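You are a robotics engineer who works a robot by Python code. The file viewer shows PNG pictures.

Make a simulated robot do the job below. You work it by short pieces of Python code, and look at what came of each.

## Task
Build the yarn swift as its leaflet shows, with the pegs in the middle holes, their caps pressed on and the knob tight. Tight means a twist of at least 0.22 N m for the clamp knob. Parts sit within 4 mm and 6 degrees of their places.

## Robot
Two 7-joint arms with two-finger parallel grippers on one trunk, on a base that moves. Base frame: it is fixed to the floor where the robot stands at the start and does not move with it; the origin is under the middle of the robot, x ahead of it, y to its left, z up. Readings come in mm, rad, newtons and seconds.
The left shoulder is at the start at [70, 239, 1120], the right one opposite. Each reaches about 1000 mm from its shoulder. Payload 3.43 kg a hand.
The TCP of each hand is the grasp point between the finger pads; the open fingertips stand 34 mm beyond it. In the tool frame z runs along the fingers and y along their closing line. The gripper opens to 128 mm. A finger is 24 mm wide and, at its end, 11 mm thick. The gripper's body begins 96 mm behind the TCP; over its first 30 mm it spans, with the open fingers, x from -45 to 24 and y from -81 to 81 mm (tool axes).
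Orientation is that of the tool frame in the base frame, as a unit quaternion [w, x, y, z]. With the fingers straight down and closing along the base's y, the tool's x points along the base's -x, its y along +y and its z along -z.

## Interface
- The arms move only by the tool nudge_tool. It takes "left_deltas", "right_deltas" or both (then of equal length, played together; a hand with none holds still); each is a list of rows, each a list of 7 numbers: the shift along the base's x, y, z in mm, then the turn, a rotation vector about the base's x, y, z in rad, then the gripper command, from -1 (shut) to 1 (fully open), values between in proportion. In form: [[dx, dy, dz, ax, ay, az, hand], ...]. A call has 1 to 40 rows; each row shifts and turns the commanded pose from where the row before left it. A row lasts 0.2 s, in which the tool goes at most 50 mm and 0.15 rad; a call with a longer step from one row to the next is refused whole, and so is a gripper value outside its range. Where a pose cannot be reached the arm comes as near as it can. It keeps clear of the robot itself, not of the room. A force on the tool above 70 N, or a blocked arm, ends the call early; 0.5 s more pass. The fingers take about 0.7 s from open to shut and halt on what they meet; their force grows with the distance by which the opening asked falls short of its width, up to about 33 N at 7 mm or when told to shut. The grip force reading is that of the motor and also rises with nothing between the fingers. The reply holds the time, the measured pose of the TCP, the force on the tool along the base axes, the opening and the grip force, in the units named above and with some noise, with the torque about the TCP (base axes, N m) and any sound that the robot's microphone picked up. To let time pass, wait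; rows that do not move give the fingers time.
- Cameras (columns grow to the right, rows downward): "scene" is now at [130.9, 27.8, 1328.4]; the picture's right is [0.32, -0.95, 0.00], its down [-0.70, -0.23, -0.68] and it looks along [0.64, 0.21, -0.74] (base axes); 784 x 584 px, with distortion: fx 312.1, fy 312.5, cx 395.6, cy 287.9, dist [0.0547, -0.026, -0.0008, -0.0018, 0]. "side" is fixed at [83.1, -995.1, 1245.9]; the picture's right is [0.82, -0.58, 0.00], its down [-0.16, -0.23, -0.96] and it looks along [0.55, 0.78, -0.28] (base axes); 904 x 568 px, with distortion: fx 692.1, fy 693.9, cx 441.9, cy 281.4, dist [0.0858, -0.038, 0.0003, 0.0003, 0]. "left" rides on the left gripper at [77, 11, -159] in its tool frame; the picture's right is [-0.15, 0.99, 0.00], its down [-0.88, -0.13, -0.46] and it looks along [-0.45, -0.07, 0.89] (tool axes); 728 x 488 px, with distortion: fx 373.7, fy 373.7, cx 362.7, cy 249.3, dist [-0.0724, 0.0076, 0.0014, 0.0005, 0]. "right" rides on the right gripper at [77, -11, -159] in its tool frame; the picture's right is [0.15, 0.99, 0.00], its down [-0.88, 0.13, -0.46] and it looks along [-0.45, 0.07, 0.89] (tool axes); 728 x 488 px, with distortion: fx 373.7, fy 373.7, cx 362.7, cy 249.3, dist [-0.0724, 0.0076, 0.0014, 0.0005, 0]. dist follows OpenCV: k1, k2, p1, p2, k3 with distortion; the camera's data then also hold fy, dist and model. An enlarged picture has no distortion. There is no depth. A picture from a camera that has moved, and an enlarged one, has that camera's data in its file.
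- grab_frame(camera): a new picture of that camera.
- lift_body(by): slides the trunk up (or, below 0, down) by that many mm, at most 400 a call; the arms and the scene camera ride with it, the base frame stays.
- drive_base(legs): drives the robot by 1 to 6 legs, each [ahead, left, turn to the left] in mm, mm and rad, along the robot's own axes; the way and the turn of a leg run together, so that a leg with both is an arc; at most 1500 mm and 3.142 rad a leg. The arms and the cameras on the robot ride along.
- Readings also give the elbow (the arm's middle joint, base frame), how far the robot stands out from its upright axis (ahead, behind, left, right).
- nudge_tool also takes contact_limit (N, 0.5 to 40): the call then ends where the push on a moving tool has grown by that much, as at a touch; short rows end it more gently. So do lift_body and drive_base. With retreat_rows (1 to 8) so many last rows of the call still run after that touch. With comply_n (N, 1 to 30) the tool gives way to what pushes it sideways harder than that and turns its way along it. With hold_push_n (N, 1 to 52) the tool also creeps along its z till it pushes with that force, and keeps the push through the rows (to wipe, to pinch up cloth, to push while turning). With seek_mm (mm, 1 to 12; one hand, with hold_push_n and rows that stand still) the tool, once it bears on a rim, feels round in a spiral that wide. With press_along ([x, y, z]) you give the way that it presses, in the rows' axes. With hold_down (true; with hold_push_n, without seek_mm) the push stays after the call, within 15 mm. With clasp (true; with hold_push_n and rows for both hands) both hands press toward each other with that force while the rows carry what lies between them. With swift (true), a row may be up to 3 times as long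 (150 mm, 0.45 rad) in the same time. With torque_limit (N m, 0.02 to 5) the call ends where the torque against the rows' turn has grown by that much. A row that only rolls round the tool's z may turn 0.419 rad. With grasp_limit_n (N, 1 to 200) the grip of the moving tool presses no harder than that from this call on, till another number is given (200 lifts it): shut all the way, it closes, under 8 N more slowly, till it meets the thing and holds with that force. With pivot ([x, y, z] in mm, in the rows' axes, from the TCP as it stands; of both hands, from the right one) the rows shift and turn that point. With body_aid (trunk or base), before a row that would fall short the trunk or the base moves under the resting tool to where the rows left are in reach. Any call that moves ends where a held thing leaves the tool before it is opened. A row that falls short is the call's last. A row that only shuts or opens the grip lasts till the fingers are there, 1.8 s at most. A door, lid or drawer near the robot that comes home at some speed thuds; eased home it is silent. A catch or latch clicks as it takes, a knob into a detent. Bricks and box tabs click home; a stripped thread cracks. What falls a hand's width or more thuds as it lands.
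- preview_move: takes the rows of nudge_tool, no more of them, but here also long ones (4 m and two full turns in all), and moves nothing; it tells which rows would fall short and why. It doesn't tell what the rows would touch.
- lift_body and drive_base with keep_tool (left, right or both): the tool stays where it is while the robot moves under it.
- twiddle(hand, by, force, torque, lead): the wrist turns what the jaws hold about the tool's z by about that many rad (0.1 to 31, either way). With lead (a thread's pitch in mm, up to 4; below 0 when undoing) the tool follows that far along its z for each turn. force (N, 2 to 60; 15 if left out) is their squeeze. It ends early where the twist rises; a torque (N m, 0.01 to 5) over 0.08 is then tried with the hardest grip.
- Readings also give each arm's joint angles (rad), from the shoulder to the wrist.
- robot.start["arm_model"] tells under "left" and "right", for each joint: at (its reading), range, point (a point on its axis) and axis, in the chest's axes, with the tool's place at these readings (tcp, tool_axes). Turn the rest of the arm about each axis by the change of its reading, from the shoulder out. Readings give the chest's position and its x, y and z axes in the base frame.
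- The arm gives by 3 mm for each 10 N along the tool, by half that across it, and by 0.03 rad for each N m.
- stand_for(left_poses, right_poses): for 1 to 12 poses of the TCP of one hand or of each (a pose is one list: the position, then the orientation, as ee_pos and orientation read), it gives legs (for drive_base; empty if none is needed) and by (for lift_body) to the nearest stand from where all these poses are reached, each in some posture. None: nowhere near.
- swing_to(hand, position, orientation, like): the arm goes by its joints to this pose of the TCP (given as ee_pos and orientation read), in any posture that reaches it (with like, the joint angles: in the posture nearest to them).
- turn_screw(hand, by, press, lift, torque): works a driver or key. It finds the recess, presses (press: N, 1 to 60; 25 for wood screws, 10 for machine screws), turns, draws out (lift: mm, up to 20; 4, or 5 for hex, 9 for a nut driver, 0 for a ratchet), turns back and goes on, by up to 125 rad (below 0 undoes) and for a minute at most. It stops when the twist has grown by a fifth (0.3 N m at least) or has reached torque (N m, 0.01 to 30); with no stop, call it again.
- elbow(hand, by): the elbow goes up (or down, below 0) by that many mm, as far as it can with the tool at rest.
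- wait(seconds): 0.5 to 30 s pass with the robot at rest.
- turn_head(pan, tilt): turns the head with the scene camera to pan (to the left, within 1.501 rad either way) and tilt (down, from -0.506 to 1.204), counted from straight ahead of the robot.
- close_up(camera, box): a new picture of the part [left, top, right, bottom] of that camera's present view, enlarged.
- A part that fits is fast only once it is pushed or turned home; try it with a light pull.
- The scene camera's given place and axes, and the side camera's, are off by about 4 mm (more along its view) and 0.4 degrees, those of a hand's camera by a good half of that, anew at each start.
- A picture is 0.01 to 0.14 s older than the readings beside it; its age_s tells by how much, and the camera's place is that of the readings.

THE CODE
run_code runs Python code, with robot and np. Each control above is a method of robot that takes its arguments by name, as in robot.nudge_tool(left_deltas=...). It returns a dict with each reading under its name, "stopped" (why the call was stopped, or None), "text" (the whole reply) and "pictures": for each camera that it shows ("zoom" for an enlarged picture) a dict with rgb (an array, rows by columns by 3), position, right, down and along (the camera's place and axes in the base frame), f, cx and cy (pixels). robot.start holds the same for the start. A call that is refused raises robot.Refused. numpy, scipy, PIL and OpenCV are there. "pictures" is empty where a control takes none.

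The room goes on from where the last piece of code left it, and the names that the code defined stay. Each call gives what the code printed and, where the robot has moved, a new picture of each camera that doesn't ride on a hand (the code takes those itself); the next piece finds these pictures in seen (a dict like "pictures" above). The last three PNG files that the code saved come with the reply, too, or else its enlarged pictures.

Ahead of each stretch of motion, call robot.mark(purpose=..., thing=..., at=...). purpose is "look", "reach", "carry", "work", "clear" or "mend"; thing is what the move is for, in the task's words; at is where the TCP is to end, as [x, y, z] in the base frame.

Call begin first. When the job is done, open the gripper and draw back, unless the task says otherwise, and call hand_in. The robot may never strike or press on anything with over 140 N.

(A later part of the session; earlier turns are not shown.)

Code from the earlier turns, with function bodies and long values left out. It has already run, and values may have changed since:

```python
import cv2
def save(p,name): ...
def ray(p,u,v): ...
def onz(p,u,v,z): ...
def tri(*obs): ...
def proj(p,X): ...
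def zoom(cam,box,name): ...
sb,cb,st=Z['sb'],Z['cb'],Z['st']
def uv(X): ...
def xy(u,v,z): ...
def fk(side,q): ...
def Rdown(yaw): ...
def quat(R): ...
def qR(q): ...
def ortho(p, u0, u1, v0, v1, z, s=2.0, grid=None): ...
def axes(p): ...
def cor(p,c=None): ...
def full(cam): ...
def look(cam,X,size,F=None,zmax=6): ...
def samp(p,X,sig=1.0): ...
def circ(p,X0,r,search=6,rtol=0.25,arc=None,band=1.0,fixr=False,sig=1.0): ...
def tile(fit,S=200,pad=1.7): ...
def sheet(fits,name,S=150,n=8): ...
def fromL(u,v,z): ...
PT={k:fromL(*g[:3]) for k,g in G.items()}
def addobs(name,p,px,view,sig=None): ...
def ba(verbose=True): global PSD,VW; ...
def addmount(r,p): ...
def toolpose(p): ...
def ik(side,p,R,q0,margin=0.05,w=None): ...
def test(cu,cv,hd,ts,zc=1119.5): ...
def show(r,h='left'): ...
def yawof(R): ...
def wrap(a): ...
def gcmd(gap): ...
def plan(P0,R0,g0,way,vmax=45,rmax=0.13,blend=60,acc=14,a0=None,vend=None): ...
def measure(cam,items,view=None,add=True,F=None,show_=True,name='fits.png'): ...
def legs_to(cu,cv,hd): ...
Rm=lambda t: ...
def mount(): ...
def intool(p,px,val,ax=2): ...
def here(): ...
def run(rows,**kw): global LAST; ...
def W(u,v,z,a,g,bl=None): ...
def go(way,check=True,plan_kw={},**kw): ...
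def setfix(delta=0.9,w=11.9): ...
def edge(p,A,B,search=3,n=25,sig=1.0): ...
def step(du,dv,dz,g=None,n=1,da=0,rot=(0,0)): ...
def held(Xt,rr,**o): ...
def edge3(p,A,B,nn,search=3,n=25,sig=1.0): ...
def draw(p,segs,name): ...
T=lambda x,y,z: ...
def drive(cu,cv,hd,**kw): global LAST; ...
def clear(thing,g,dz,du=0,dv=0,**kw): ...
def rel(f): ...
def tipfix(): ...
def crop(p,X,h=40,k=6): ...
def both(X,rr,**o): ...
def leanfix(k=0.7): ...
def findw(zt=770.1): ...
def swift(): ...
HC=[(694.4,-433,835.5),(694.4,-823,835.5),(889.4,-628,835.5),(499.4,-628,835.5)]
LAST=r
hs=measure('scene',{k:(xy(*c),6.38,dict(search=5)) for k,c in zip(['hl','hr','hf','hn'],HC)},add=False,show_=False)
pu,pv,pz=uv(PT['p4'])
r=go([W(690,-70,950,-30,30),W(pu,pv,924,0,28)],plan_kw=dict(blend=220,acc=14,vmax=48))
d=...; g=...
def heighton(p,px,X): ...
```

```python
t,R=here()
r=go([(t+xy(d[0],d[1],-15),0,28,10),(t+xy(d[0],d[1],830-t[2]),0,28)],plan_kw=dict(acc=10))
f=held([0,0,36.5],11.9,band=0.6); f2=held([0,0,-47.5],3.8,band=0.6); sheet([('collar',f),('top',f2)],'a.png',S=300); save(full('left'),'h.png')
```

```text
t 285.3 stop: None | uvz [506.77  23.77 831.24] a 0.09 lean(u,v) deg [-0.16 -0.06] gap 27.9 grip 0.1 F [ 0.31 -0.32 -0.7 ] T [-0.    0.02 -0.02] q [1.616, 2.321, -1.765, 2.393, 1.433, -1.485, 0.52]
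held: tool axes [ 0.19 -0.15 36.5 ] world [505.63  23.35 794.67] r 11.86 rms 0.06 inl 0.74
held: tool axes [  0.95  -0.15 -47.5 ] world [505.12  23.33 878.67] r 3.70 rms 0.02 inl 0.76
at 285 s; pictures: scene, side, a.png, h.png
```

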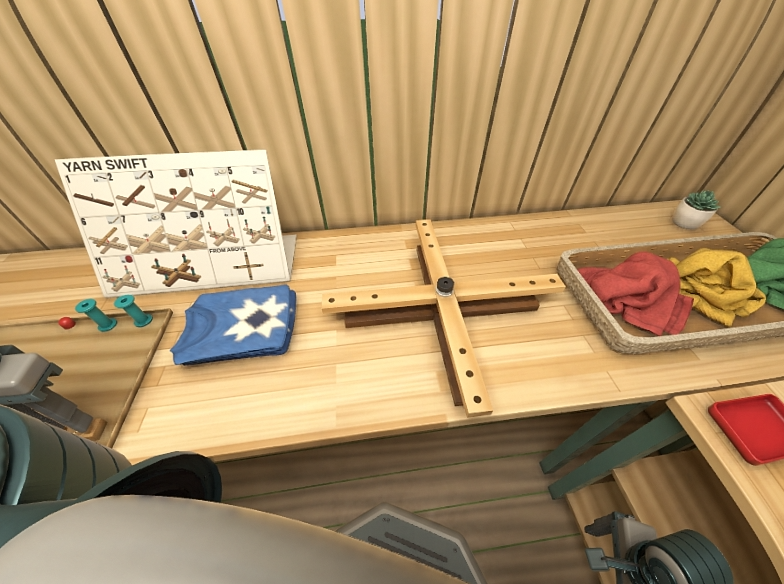

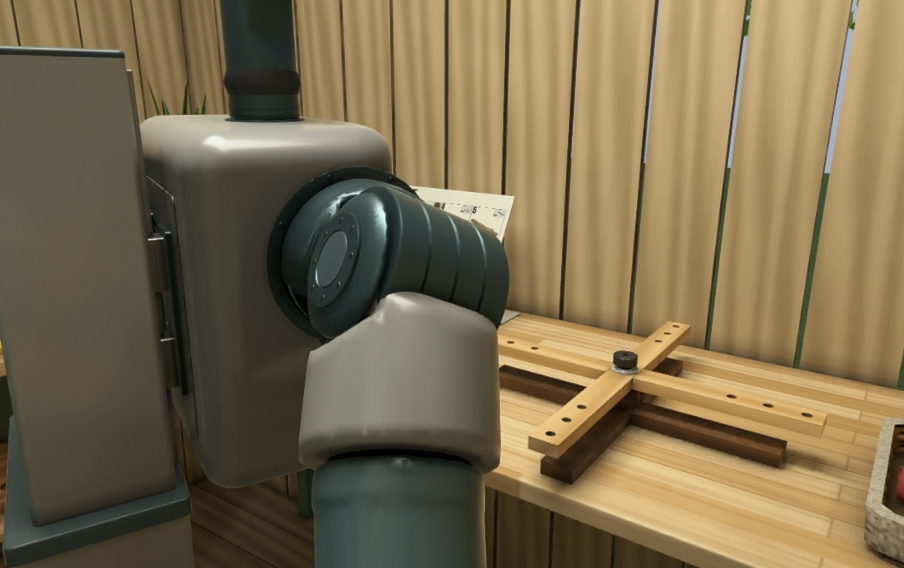

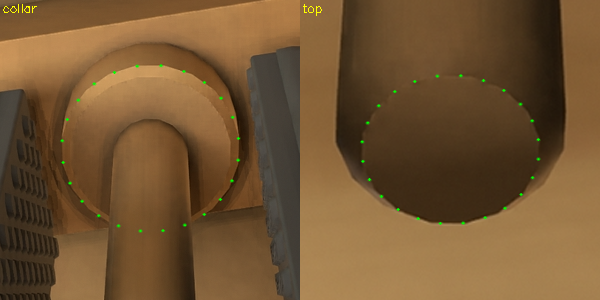

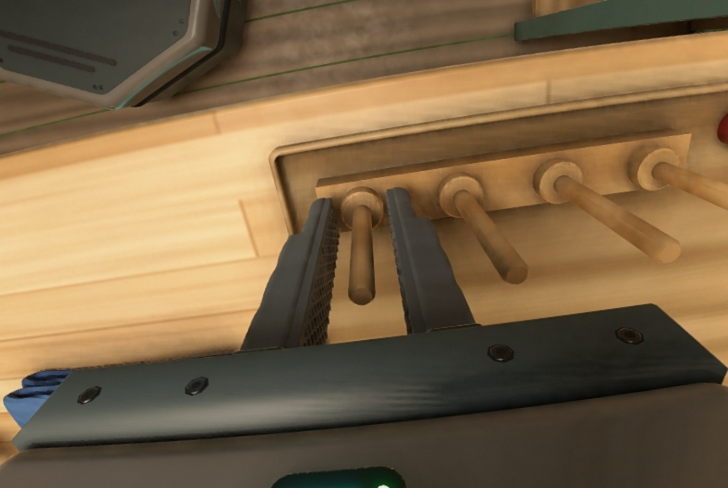

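```python
r=run(step(0,0,0,g=0))
robot.mark(purpose='carry',thing='first peg',at=xy(694,-823,883).tolist())
r=run(step(0,0,10,n=3)+step(0,0,24,n=5),contact_limit=5)
save(full('left'),'h.png'); save(look('scene',xy(506,24,810),90),'a.png')
F=full('left'); t,R=toolpose(F); save(look('left',t+R@[0,0,20],70,F),'b.png')
```

```text
t 286.3 stop: None | uvz [506.56  24.07 831.21] a 0.09 lean(u,v) deg [-0.15 -0.07] gap 8.8 grip 33.7 F [0.4  1.45 0.1 ] T [-0.01 -0.07 -0.02] q [1.609, 2.323, -1.745, 2.396, 1.447, -1.491, 0.518]
   >> left_mean force: [-0.03, -0.1, 0.43]
t 288.4 stop: None | uvz [506.25  24.01 863.58] a 0.09 lean(u,v) deg [-0.18 -0.14] gap 8.8 grip 33.3 F [ 0.6   0.21 -0.3 ] T [ 0.   -0.02  0.  ] q [1.599, 2.327, -1.639, 2.405, 1.525, -1.553, 0.518]
at 288 s; pictures: scene, side, h.png, a.png, b.png
```

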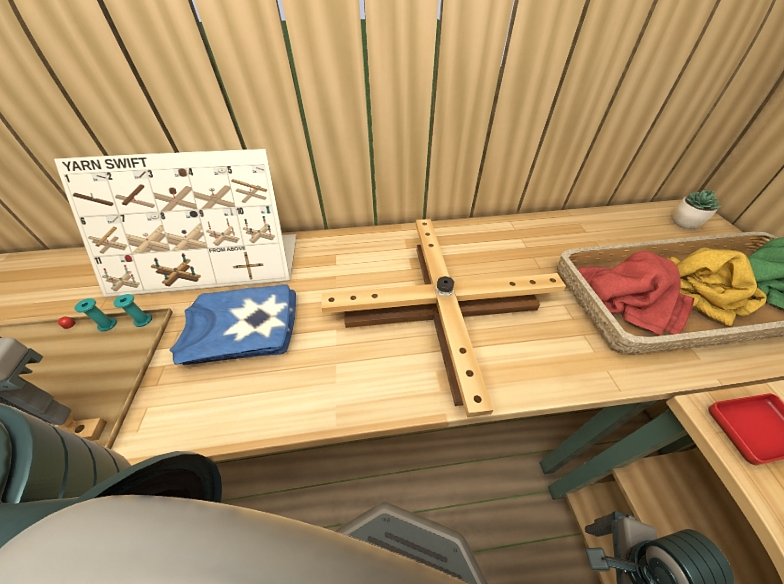

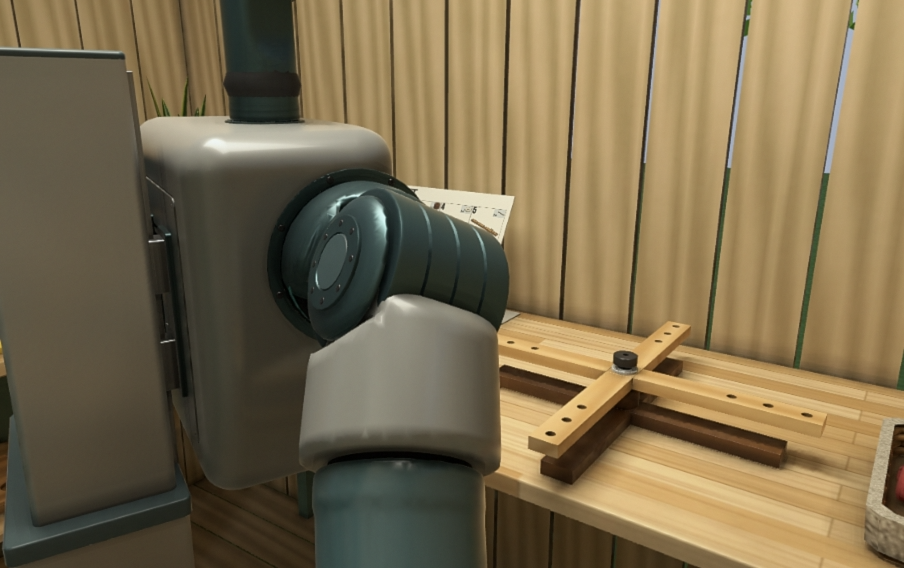

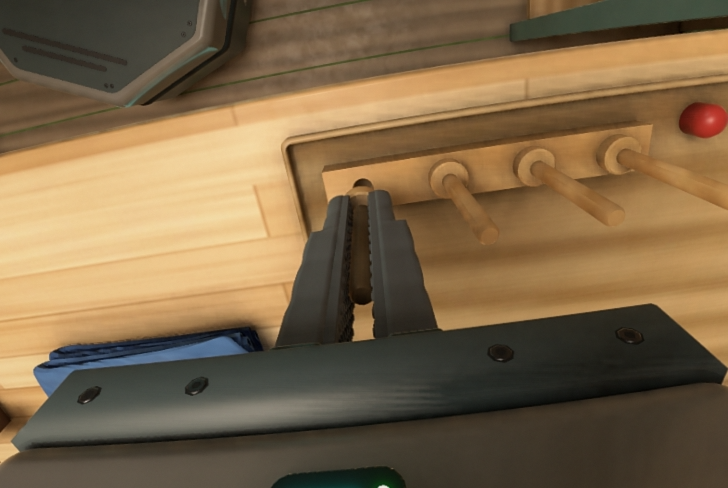

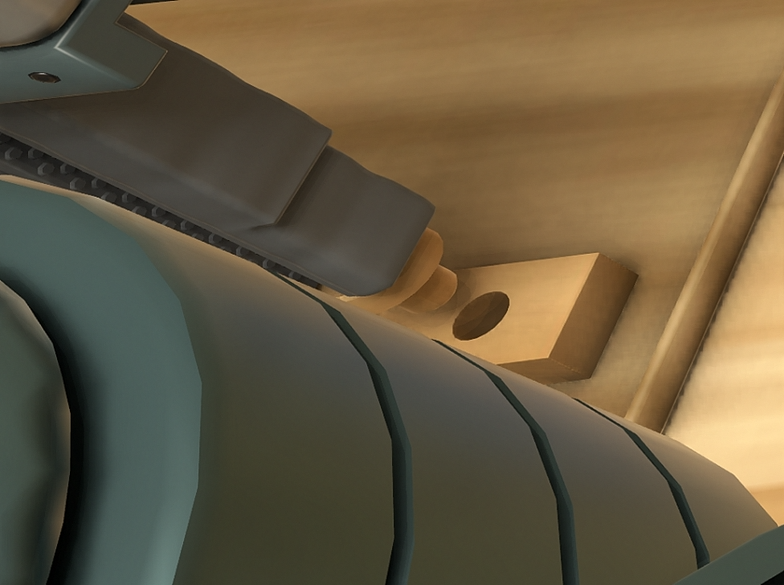

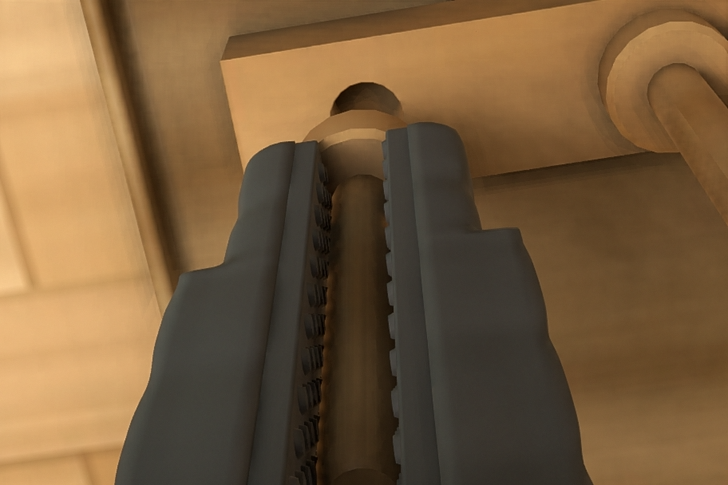

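```python
HOLE={k:hs[k]['C'] for k in hs}; CEN=sum(HOLE.values())/4
def holefix(key,show=True):
    """middle hole, from its two neighbours, in the hand camera's present picture"""
    X=HOLE[key]; e=X-CEN; e[2]=0; e/=np.linalg.norm(e); F=full('left'); fs=[]
    for s in (-45,45):
        p=look('left',X+s*e,36,F); f=circ(p,X+s*e,6.38,search=4,rtol=0.03,band=0.6) if p else None
        if f: print('  hole',s,uv(f['C']),'r %.2f inl %.2f'%(f['r'],f['inl']))
        fs.append((s,f))
    ok=[(s,f) for s,f in fs if f and f['inl']>0.8 and abs(f['r']-6.38)<0.15]
    if show: sheet(fs,'a.png',S=200)
    if not ok: return None
    C=np.mean([f['C']-s*e for s,f in ok],0); o=cor(F)['position']
    if len(ok)==2:
        k=90/np.linalg.norm(ok[0][1]['C']-ok[1][1]['C']); C=o+(C-o)*k; print('  scale',round(k,4))
    t,R=toolpose(F); return C,t,R
hu,hv,hz=uv(HOLE['hr'])
r=go([W(515,22,940,0,0,40),W(690,-70,965,0,0),W(hu,hv,955,0,0,35),W(hu,hv,908,0,0)],plan_kw=dict(blend=200,acc=14,vmax=48))
if r:
    C,t,R=holefix('hr'); B=t+R@[0.2,0,62]; print('stub to hole',uv(C-B))
    pa=look('side',HOLE['hr']+[0,0,20],40); pb=look('scene',HOLE['hr']+[0,0,20],40)
    save(np.hstack([crop(pa,HOLE['hr']+[0,0,20],150,2),crop(pb,HOLE['hr']+[0,0,20],150,2)]),'b.png')
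    F=full('left'); save(look('left',t+R@[0,0,45],70,F),'h.png')
```

```text
t 294.5 stop: None | uvz [ 693.5  -823.95  909.12] a -0.28 lean(u,v) deg [0.14 0.22] gap 8.8 grip 33.1 F [-0.19  0.07  0.6 ] T [ 0.01 -0.01  0.04] q [1.564, -0.051, -1.478, 1.101, 1.52, -1.651, 1.583]
  hole -45 [ 693.75 -778.69  835.5 ] r 6.42 inl 1.00
  hole 45 [ 693.53 -868.59  835.5 ] r 6.42 inl 1.00
  scale 1.0012
stub to hole [ -0.02   0.17 -12.52]
at 295 s; pictures: scene, side, a.png, b.png, h.png
```

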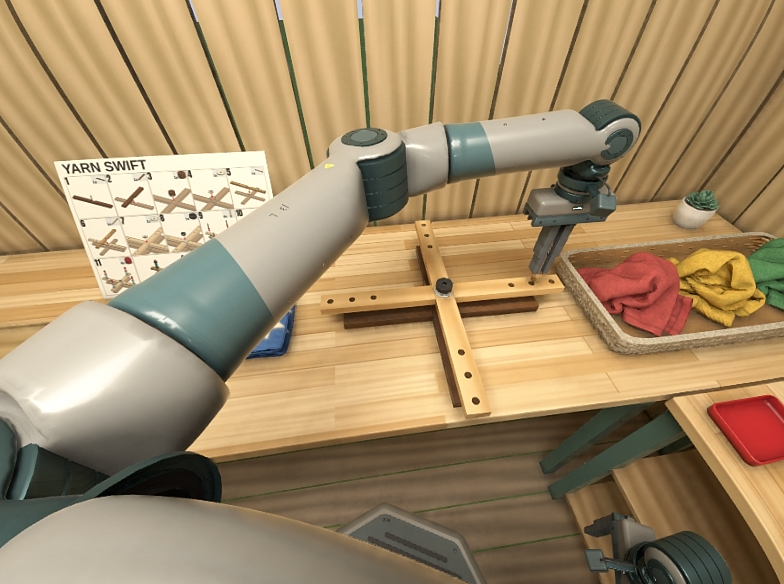

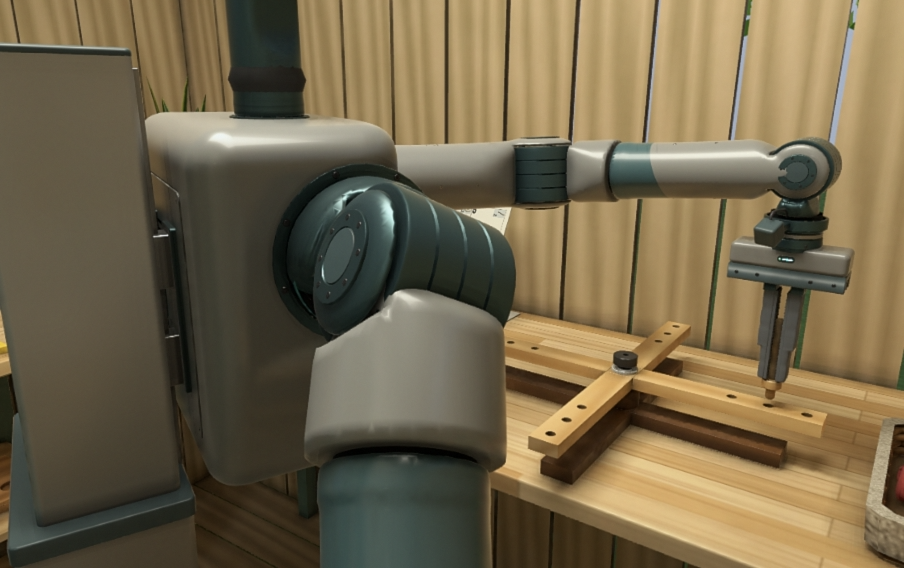

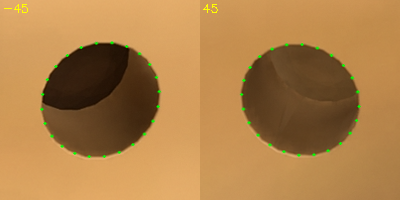

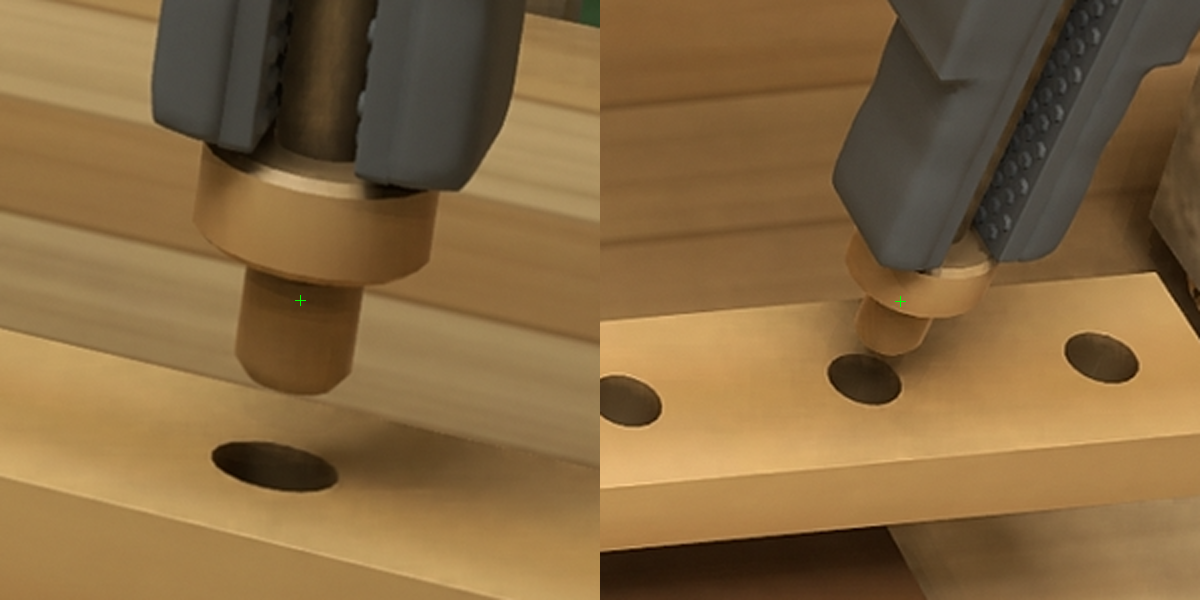

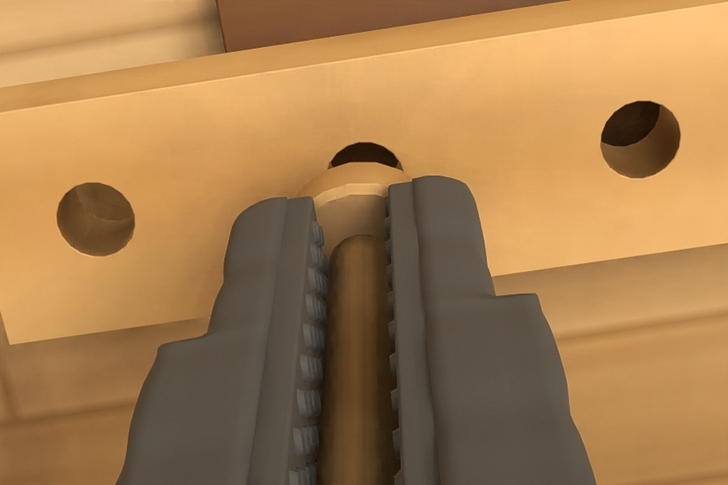

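```python
d=uv(C-B)
r=run(step(d[0],d[1],-8,n=2)+step(0,0,-22,n=8),contact_limit=5)
def pair(X,name='b.png',h=150):
    pa=look('side',X,40); pb=look('scene',X,40); save(np.hstack([crop(pa,X,h,300/h),crop(pb,X,h,300/h)]),name); return pa,pb
def crop(p,X,h=40,k=6,mark=True):
    q=proj(cor(p),X)[0]; S=int(2*h*k); M=np.array([[k,0,S/2-k*q[0]],[0,k,S/2-k*q[1]]],float)
    im=cv2.warpAffine(p['rgb'],M,(S,S),flags=cv2.INTER_CUBIC)
    if mark: cv2.drawMarker(im,(S//2,S//2),(0,255,0),cv2.MARKER_CROSS,10,1)
    return im
pair(HOLE['hr']+[0,0,0])
```

```text
t 297.4 stop: stopped in row 10 (left hand): the force on the tool changed by as much as was asked; the commanded pose now lies on the row's line, as far along as the tool got | uvz [ 694.57 -823.69  882.52] a -0.37 lean(u,v) deg [-0.02  0.24] gap 8.8 grip 33.1 F [-1.36  0.05  1.5 ] T [0.01 0.04 0.  ] q [1.555, -0.049, -1.531, 1.098, 1.538, -1.602, 1.578]
   >> stopped in row 10 (left hand): the force on the tool changed by as much as was asked; the commanded pose now lies on the row's line, as far along as the tool got
at 297 s; pictures: scene, side, b.png
```

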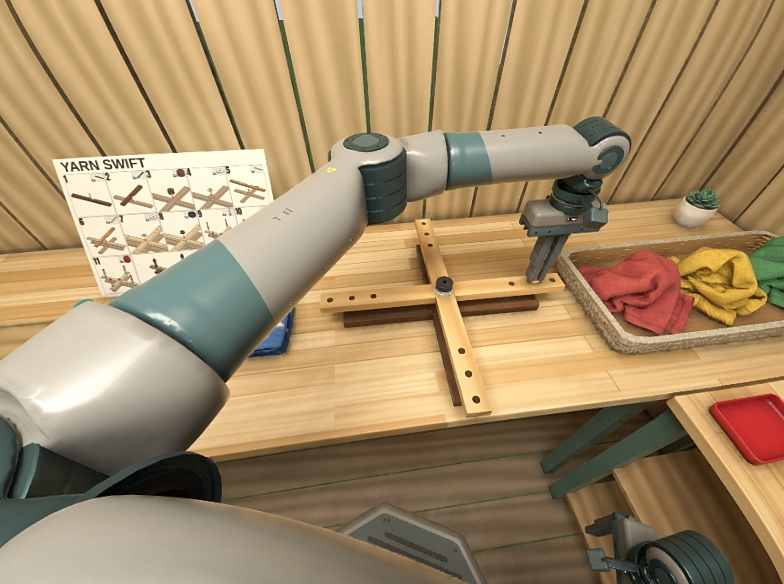

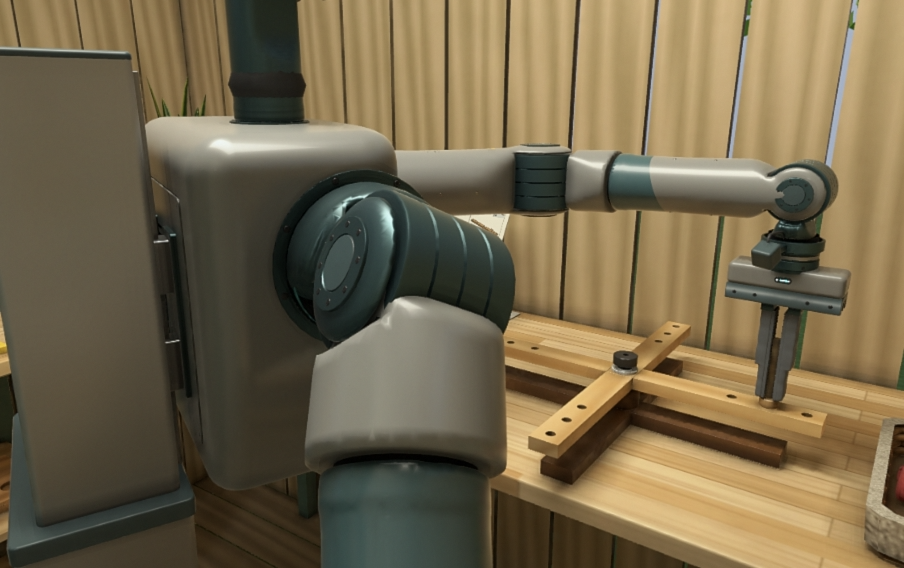

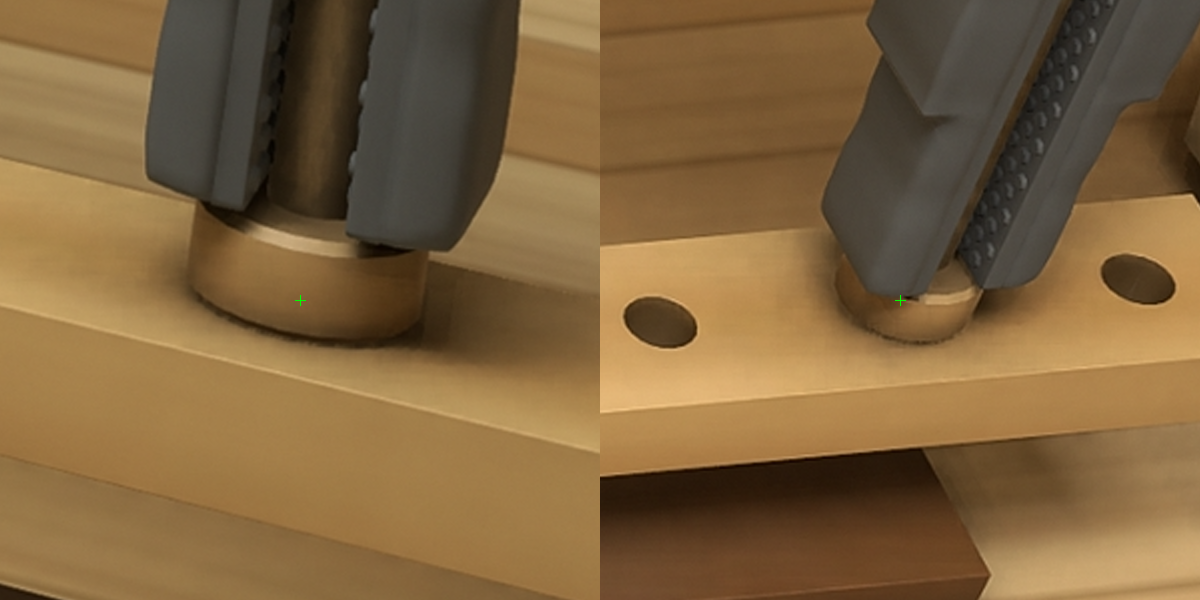

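```python
robot.mark(purpose='work',thing='first peg',at=xy(hu,hv,882).tolist())
r=run(step(0,0,0,n=8),hold_push_n=12)
pair(HOLE['hr'],'a.png')
r=run(step(0,0,1.5,n=3)+step(0,0,0,n=3),contact_limit=3)
pair(HOLE['hr'],'b.png')
```

```text
t 299.2 stop: None | uvz [ 694.94 -823.83  882.42] a -0.21 lean(u,v) deg [0.09 0.13] gap 8.8 grip 33.5 F [ 0.56  1.6  11.7 ] T [0.03 0.04 0.07] q [1.552, -0.051, -1.531, 1.096, 1.534, -1.6, 1.58]
   >> left_mean force: [0.05, 1.08, 10.59]
t 300.6 stop: None | uvz [ 694.91 -823.87  882.52] a -0.21 lean(u,v) deg [0.09 0.14] gap 8.8 grip 32.9 F [-0.58  1.37  8.9 ] T [-0.02  0.04 -0.01] q [1.552, -0.049, -1.529, 1.098, 1.532, -1.6, 1.58]
   >> left_mean force: [0.42, 0.99, 8.61]
at 301 s; pictures: scene, side, a.png, b.png
```

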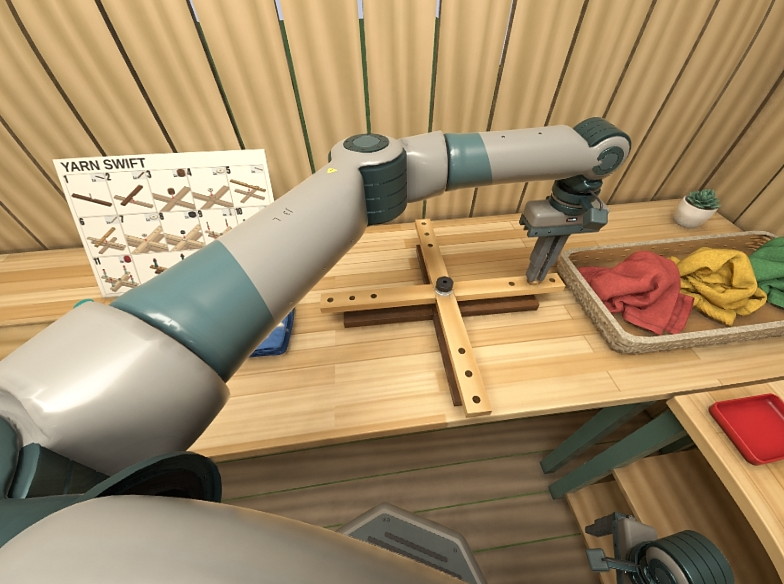

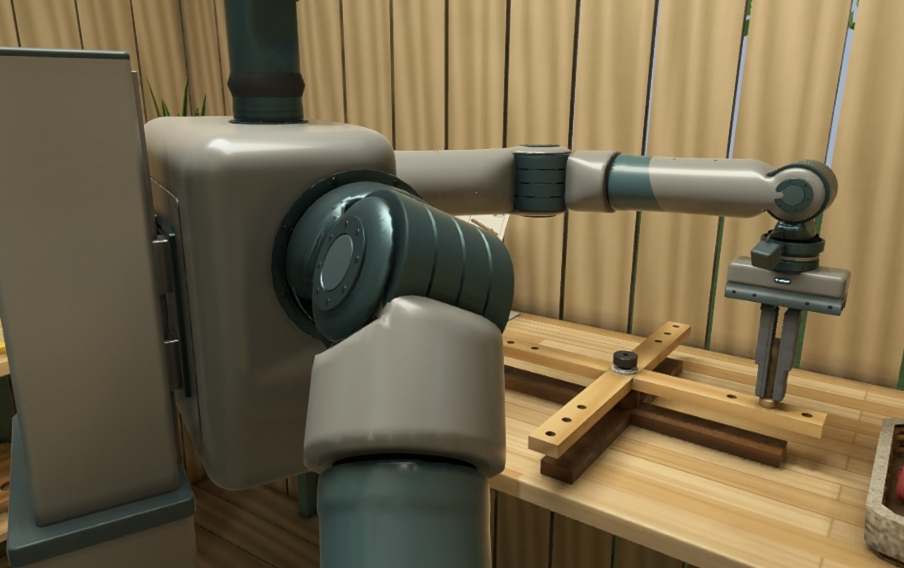

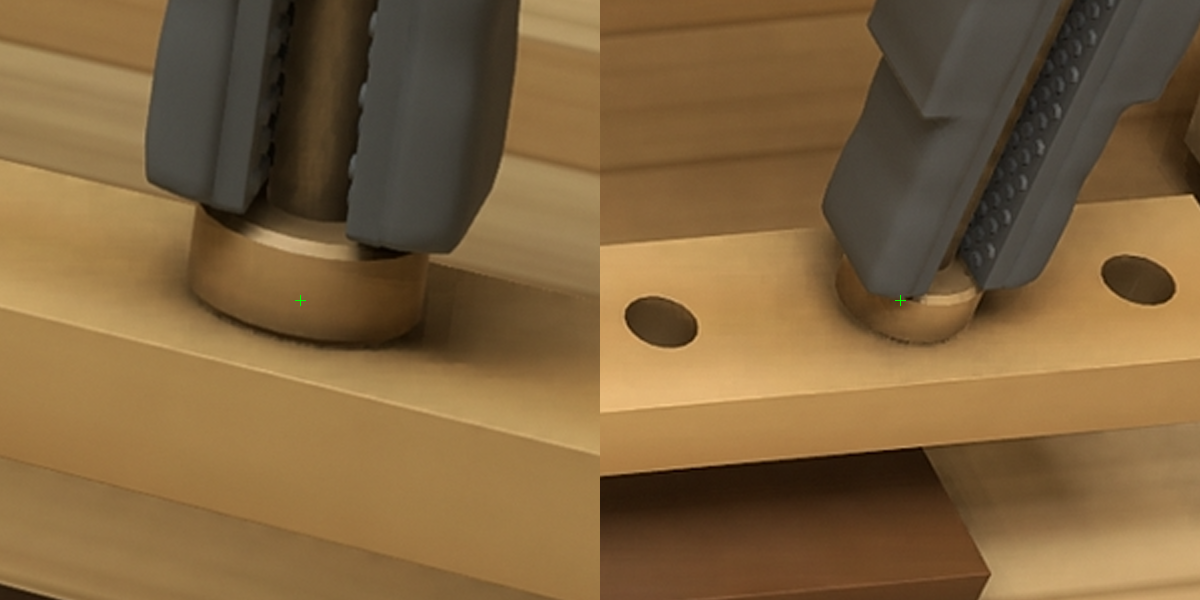

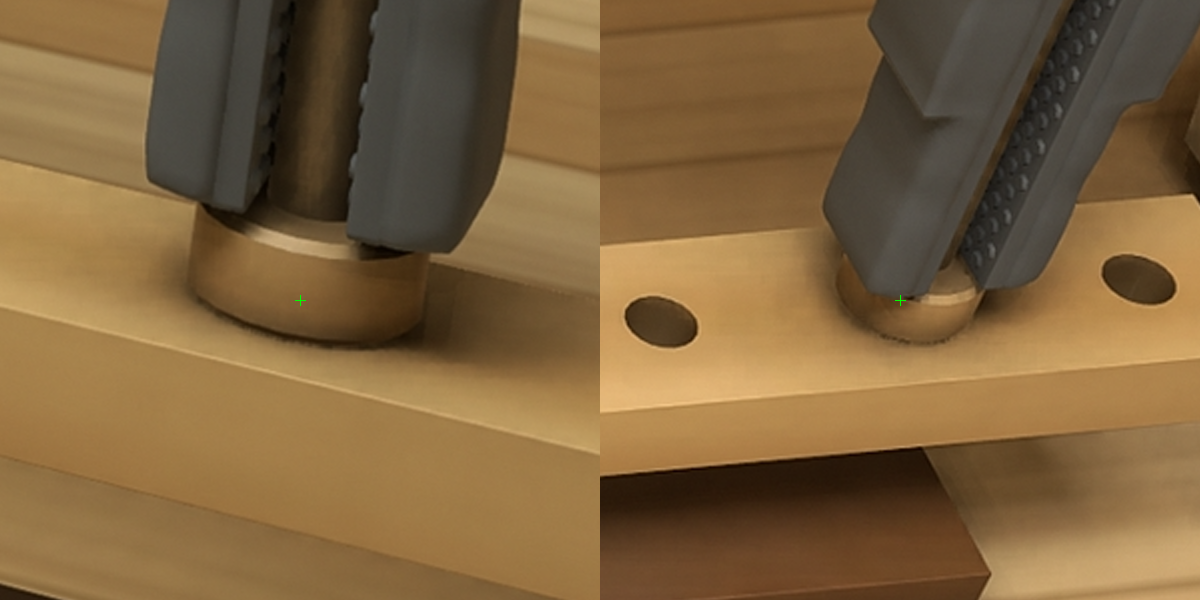

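```python
r=run(step(0,0,5.8,n=4)+step(0,0,0,n=3))
pair(HOLE['hr'],'b.png')
```

```text
t 302.1 stop: None | uvz [ 693.77 -822.6   883.76] a -0.32 lean(u,v) deg [0.01 0.32] gap 8.8 grip 33.0 F [ 0.82 -0.39  0.3 ] T [0.02 0.02 0.02] q [1.553, -0.049, -1.527, 1.1, 1.532, -1.606, 1.581]
   >> left_mean force: [0.02, 0.04, -0.5]
at 302 s; pictures: scene, side, b.png
```

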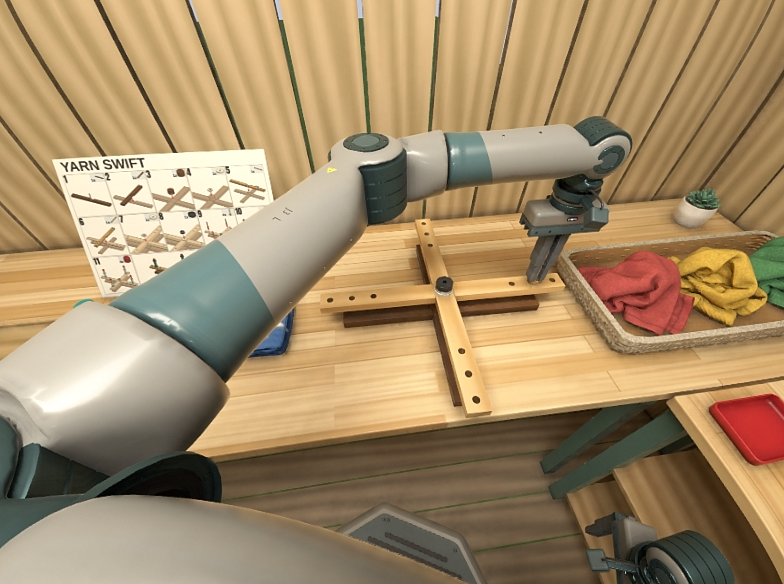

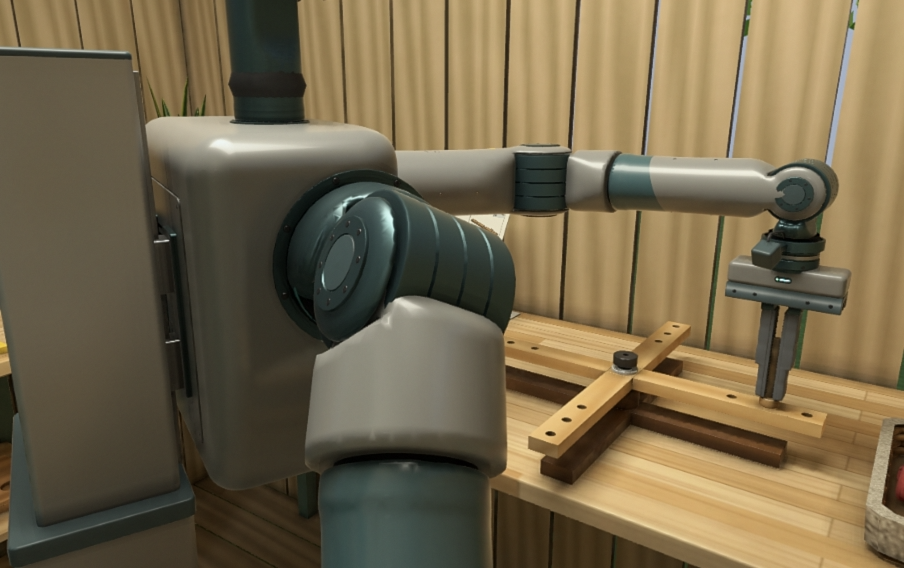

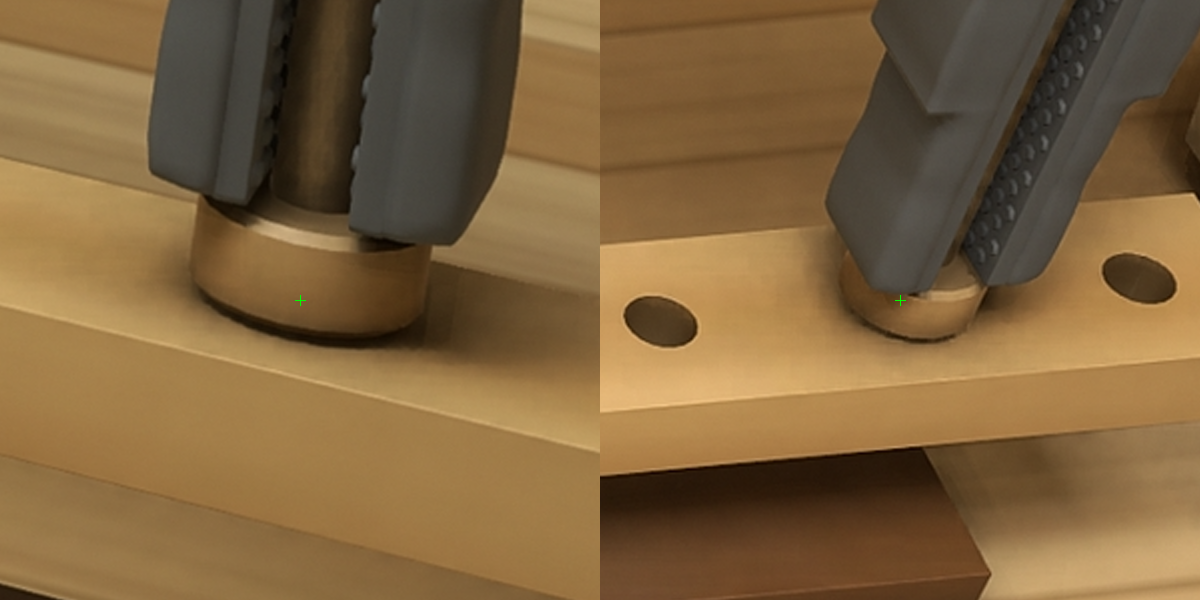

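```python
r=run(step(0,0,-1.5,n=2))
clear('first peg',28,95)
def topeg(k,name,first):
    pu,pv,pz=uv(PT[k]); robot.mark(purpose='reach',thing=name,at=xy(pu,pv,830).tolist())
    r=go(first+[W(pu,pv-1,924,0,28)],plan_kw=dict(blend=220,acc=16,vmax=48))
    g=measure('left',{k:(PT[k],3.8,dict(search=4,band=0.6,rtol=0.05))},add=False,name='a.png')[k]; d=rel(g)
    if g['inl']<0.6 or np.hypot(d[0],d[1])>4: save(full('left'),'h.png'); return None
    t,R=here()
    r=go([(t+xy(d[0],d[1],-15),0,28,10),(t+xy(d[0],d[1],830-t[2]),0,28)],plan_kw=dict(acc=12))
    f=held([0,0,36.5],11.9,band=0.6); f2=held([0,0,-47.5],3.8,band=0.6); sheet([('collar',f),('top',f2)],'a.png',S=200); save(full('left'),'h.png')
    return f
f=topeg('p3','second peg',[W(694,-800,985,0,28,20),W(670,-30,975,0,28)])
```

```text
t 302.9 stop: None | uvz [ 694.38 -823.77  883.13] a -0.32 lean(u,v) deg [0.02 0.27] gap 8.8 grip 33.0 F [-0.17 -0.47  0.6 ] T [0.04 0.04 0.  ] q [1.553, -0.051, -1.527, 1.096, 1.532, -1.606, 1.58]
t 304.8 stop: None | uvz [ 694.07 -822.78  976.74] a -0.35 lean(u,v) deg [0.   0.35] gap 28.1 grip 0.0 F [-0.6  0.1  0. ] T [-0.   -0.03  0.03] q [1.672, -0.063, -1.457, 1.058, 1.607, -1.717, 1.562]
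t 310.6 stop: None | uvz [505.49  77.33 924.52] a 0.22 lean(u,v) deg [-0.18 -0.1 ] gap 28.1 grip 0.2 F [ 0.53 -0.61  0.4 ] T [-0.   -0.04  0.03] q [1.529, 2.375, -1.433, 2.264, 1.665, -1.635, 0.335]
left p3 [504.72  78.15 877.81] d [-1.16 -0.6 ] r 3.96 rms 0.09 inl 0.49
target from TCP (u,v,z) [ -0.12   0.86 -46.33] lean [-0.14 -0.12]
at 311 s; pictures: scene, side, a.png, h.png
```

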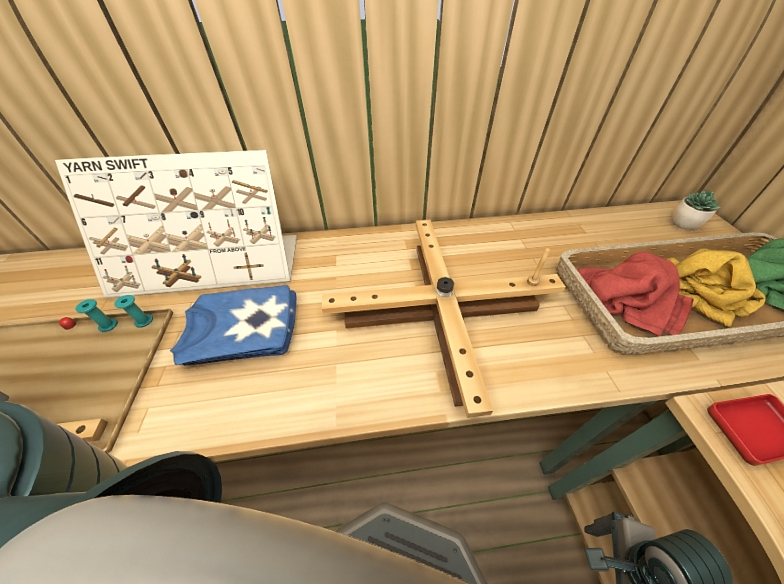

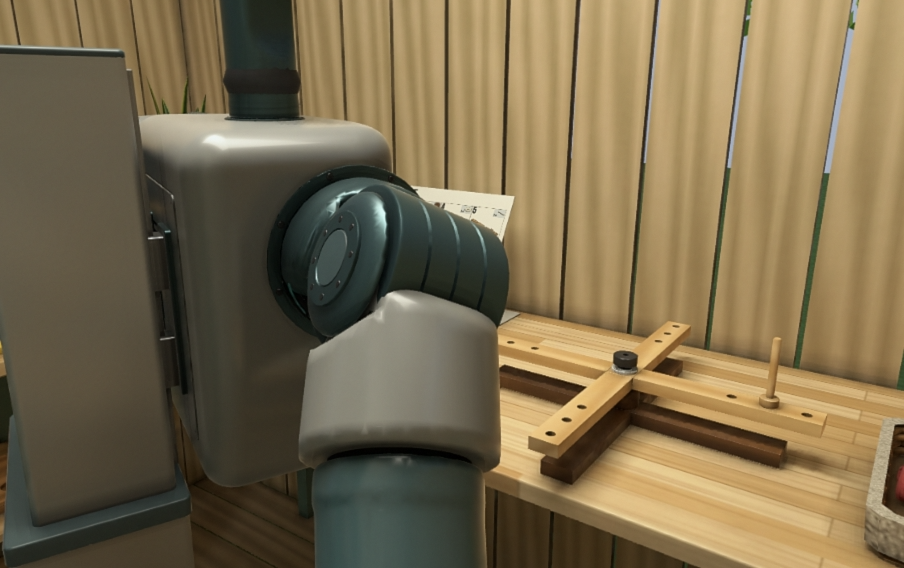

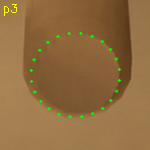

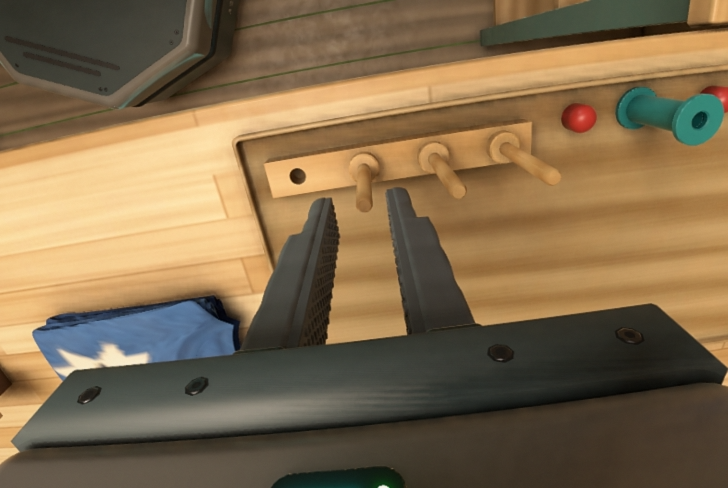

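```python
def takepeg(k):
    X=PT[k].copy(); X[2]=793.8
    g=measure('left',{k:(X,11.87,dict(search=4,band=0.6,rtol=0.03))},add=False,name='a.png')[k]; d=rel(g)
    if g['inl']<0.6 or np.hypot(d[0],d[1])>4: save(full('left'),'h.png'); return None
    t,R=here()
    r=go([(t+xy(d[0],d[1],-15),0,28,10),(t+xy(d[0],d[1],830-t[2]),0,28)],plan_kw=dict(acc=12))
    f=held([0,0,36.5],11.87,band=0.6,rtol=0.03)
    if f['inl']<0.6 or abs(f['T'][0])>3 or abs(f['T'][1])>2: sheet([('collar',f)],'a.png',S=200); save(full('left'),'h.png'); return None
    rows=step(0,0,0,g=0)
    if abs(f['T'][1])>0.5: rows=step(0,f['T'][1],0,g=16)+rows
    run(rows); return f['T'][0]
def pegover(key,name,px,via):
    hu,hv,hz=uv(HOLE[key]); u0,v0,z0=uv(here()[0])
    robot.mark(purpose='carry',thing=name,at=xy(hu,hv,883).tolist())
    r=go([W(u0,v0,865,0,0,5),W(u0+5,v0,950,0,0,40)]+via+[W(hu+px,hv,955,0,0,35),W(hu+px,hv,906,0,0)],plan_kw=dict(blend=200,acc=12,vmax=48))
    if not r: return None
    o=holefix(key); pair(HOLE[key]+[0,0,15])
    F=full('left'); t,R=toolpose(F); save(look('left',t+R@[0,0,45],70,F),'h.png')
    if o is None: return None
    C,t,R=o; d=uv(C-(t+R@[px,0,62])); print('stub to hole',d); return d
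px=takepeg('p3')
if px is not None: d=pegover('hf','second peg',px,[W(700,-90,965,0,0)])
```

```text
left p3 [504.84  78.22 793.8 ] d [-1.03 -0.53] r 11.89 rms 0.06 inl 0.78
target from TCP (u,v,z) [   0.      0.93 -130.33] lean [-0.14 -0.12]
t 312.6 stop: None | uvz [506.04  78.58 830.9 ] a -0.32 lean(u,v) deg [ 0.27 -0.27] gap 28.1 grip 0.1 F [ 0.56 -0.52  0.1 ] T [0.   0.01 0.01] q [1.587, 2.375, -1.723, 2.26, 1.473, -1.464, 0.325]
held: tool axes [ 0.33  0.57 36.5 ] world [506.23  78.77 794.71] r 11.90 rms 0.06 inl 0.75
t 313.5 stop: None | uvz [504.65  78.84 830.42] a -0.30 lean(u,v) deg [0.32 0.15] gap 8.9 grip 33.8 F [ 0.42  0.59 -0.4 ] T [-0.04  0.    0.01] q [1.585, 2.375, -1.723, 2.264, 1.466, -1.464, 0.326]
t 319.7 stop: None | uvz [ 889.6  -628.23  905.17] a 0.32 lean(u,v) deg [-0.16  0.02] gap 8.9 grip 33.5 F [ 0.41 -0.04 -0.2 ] T [ 0.01 -0.    0.  ] q [1.522, 0.33, -1.384, 1.063, 1.447, -1.696, 1.164]
  hole -45 [ 843.85 -627.26  835.5 ] r 6.37 inl 1.00
  hole 45 [ 930.93 -627.34  835.5 ] r 5.94 inl 0.39
stub to hole [-0.06  0.67 -7.14]
at 320 s; pictures: scene, side, a.png, b.png, h.png
```

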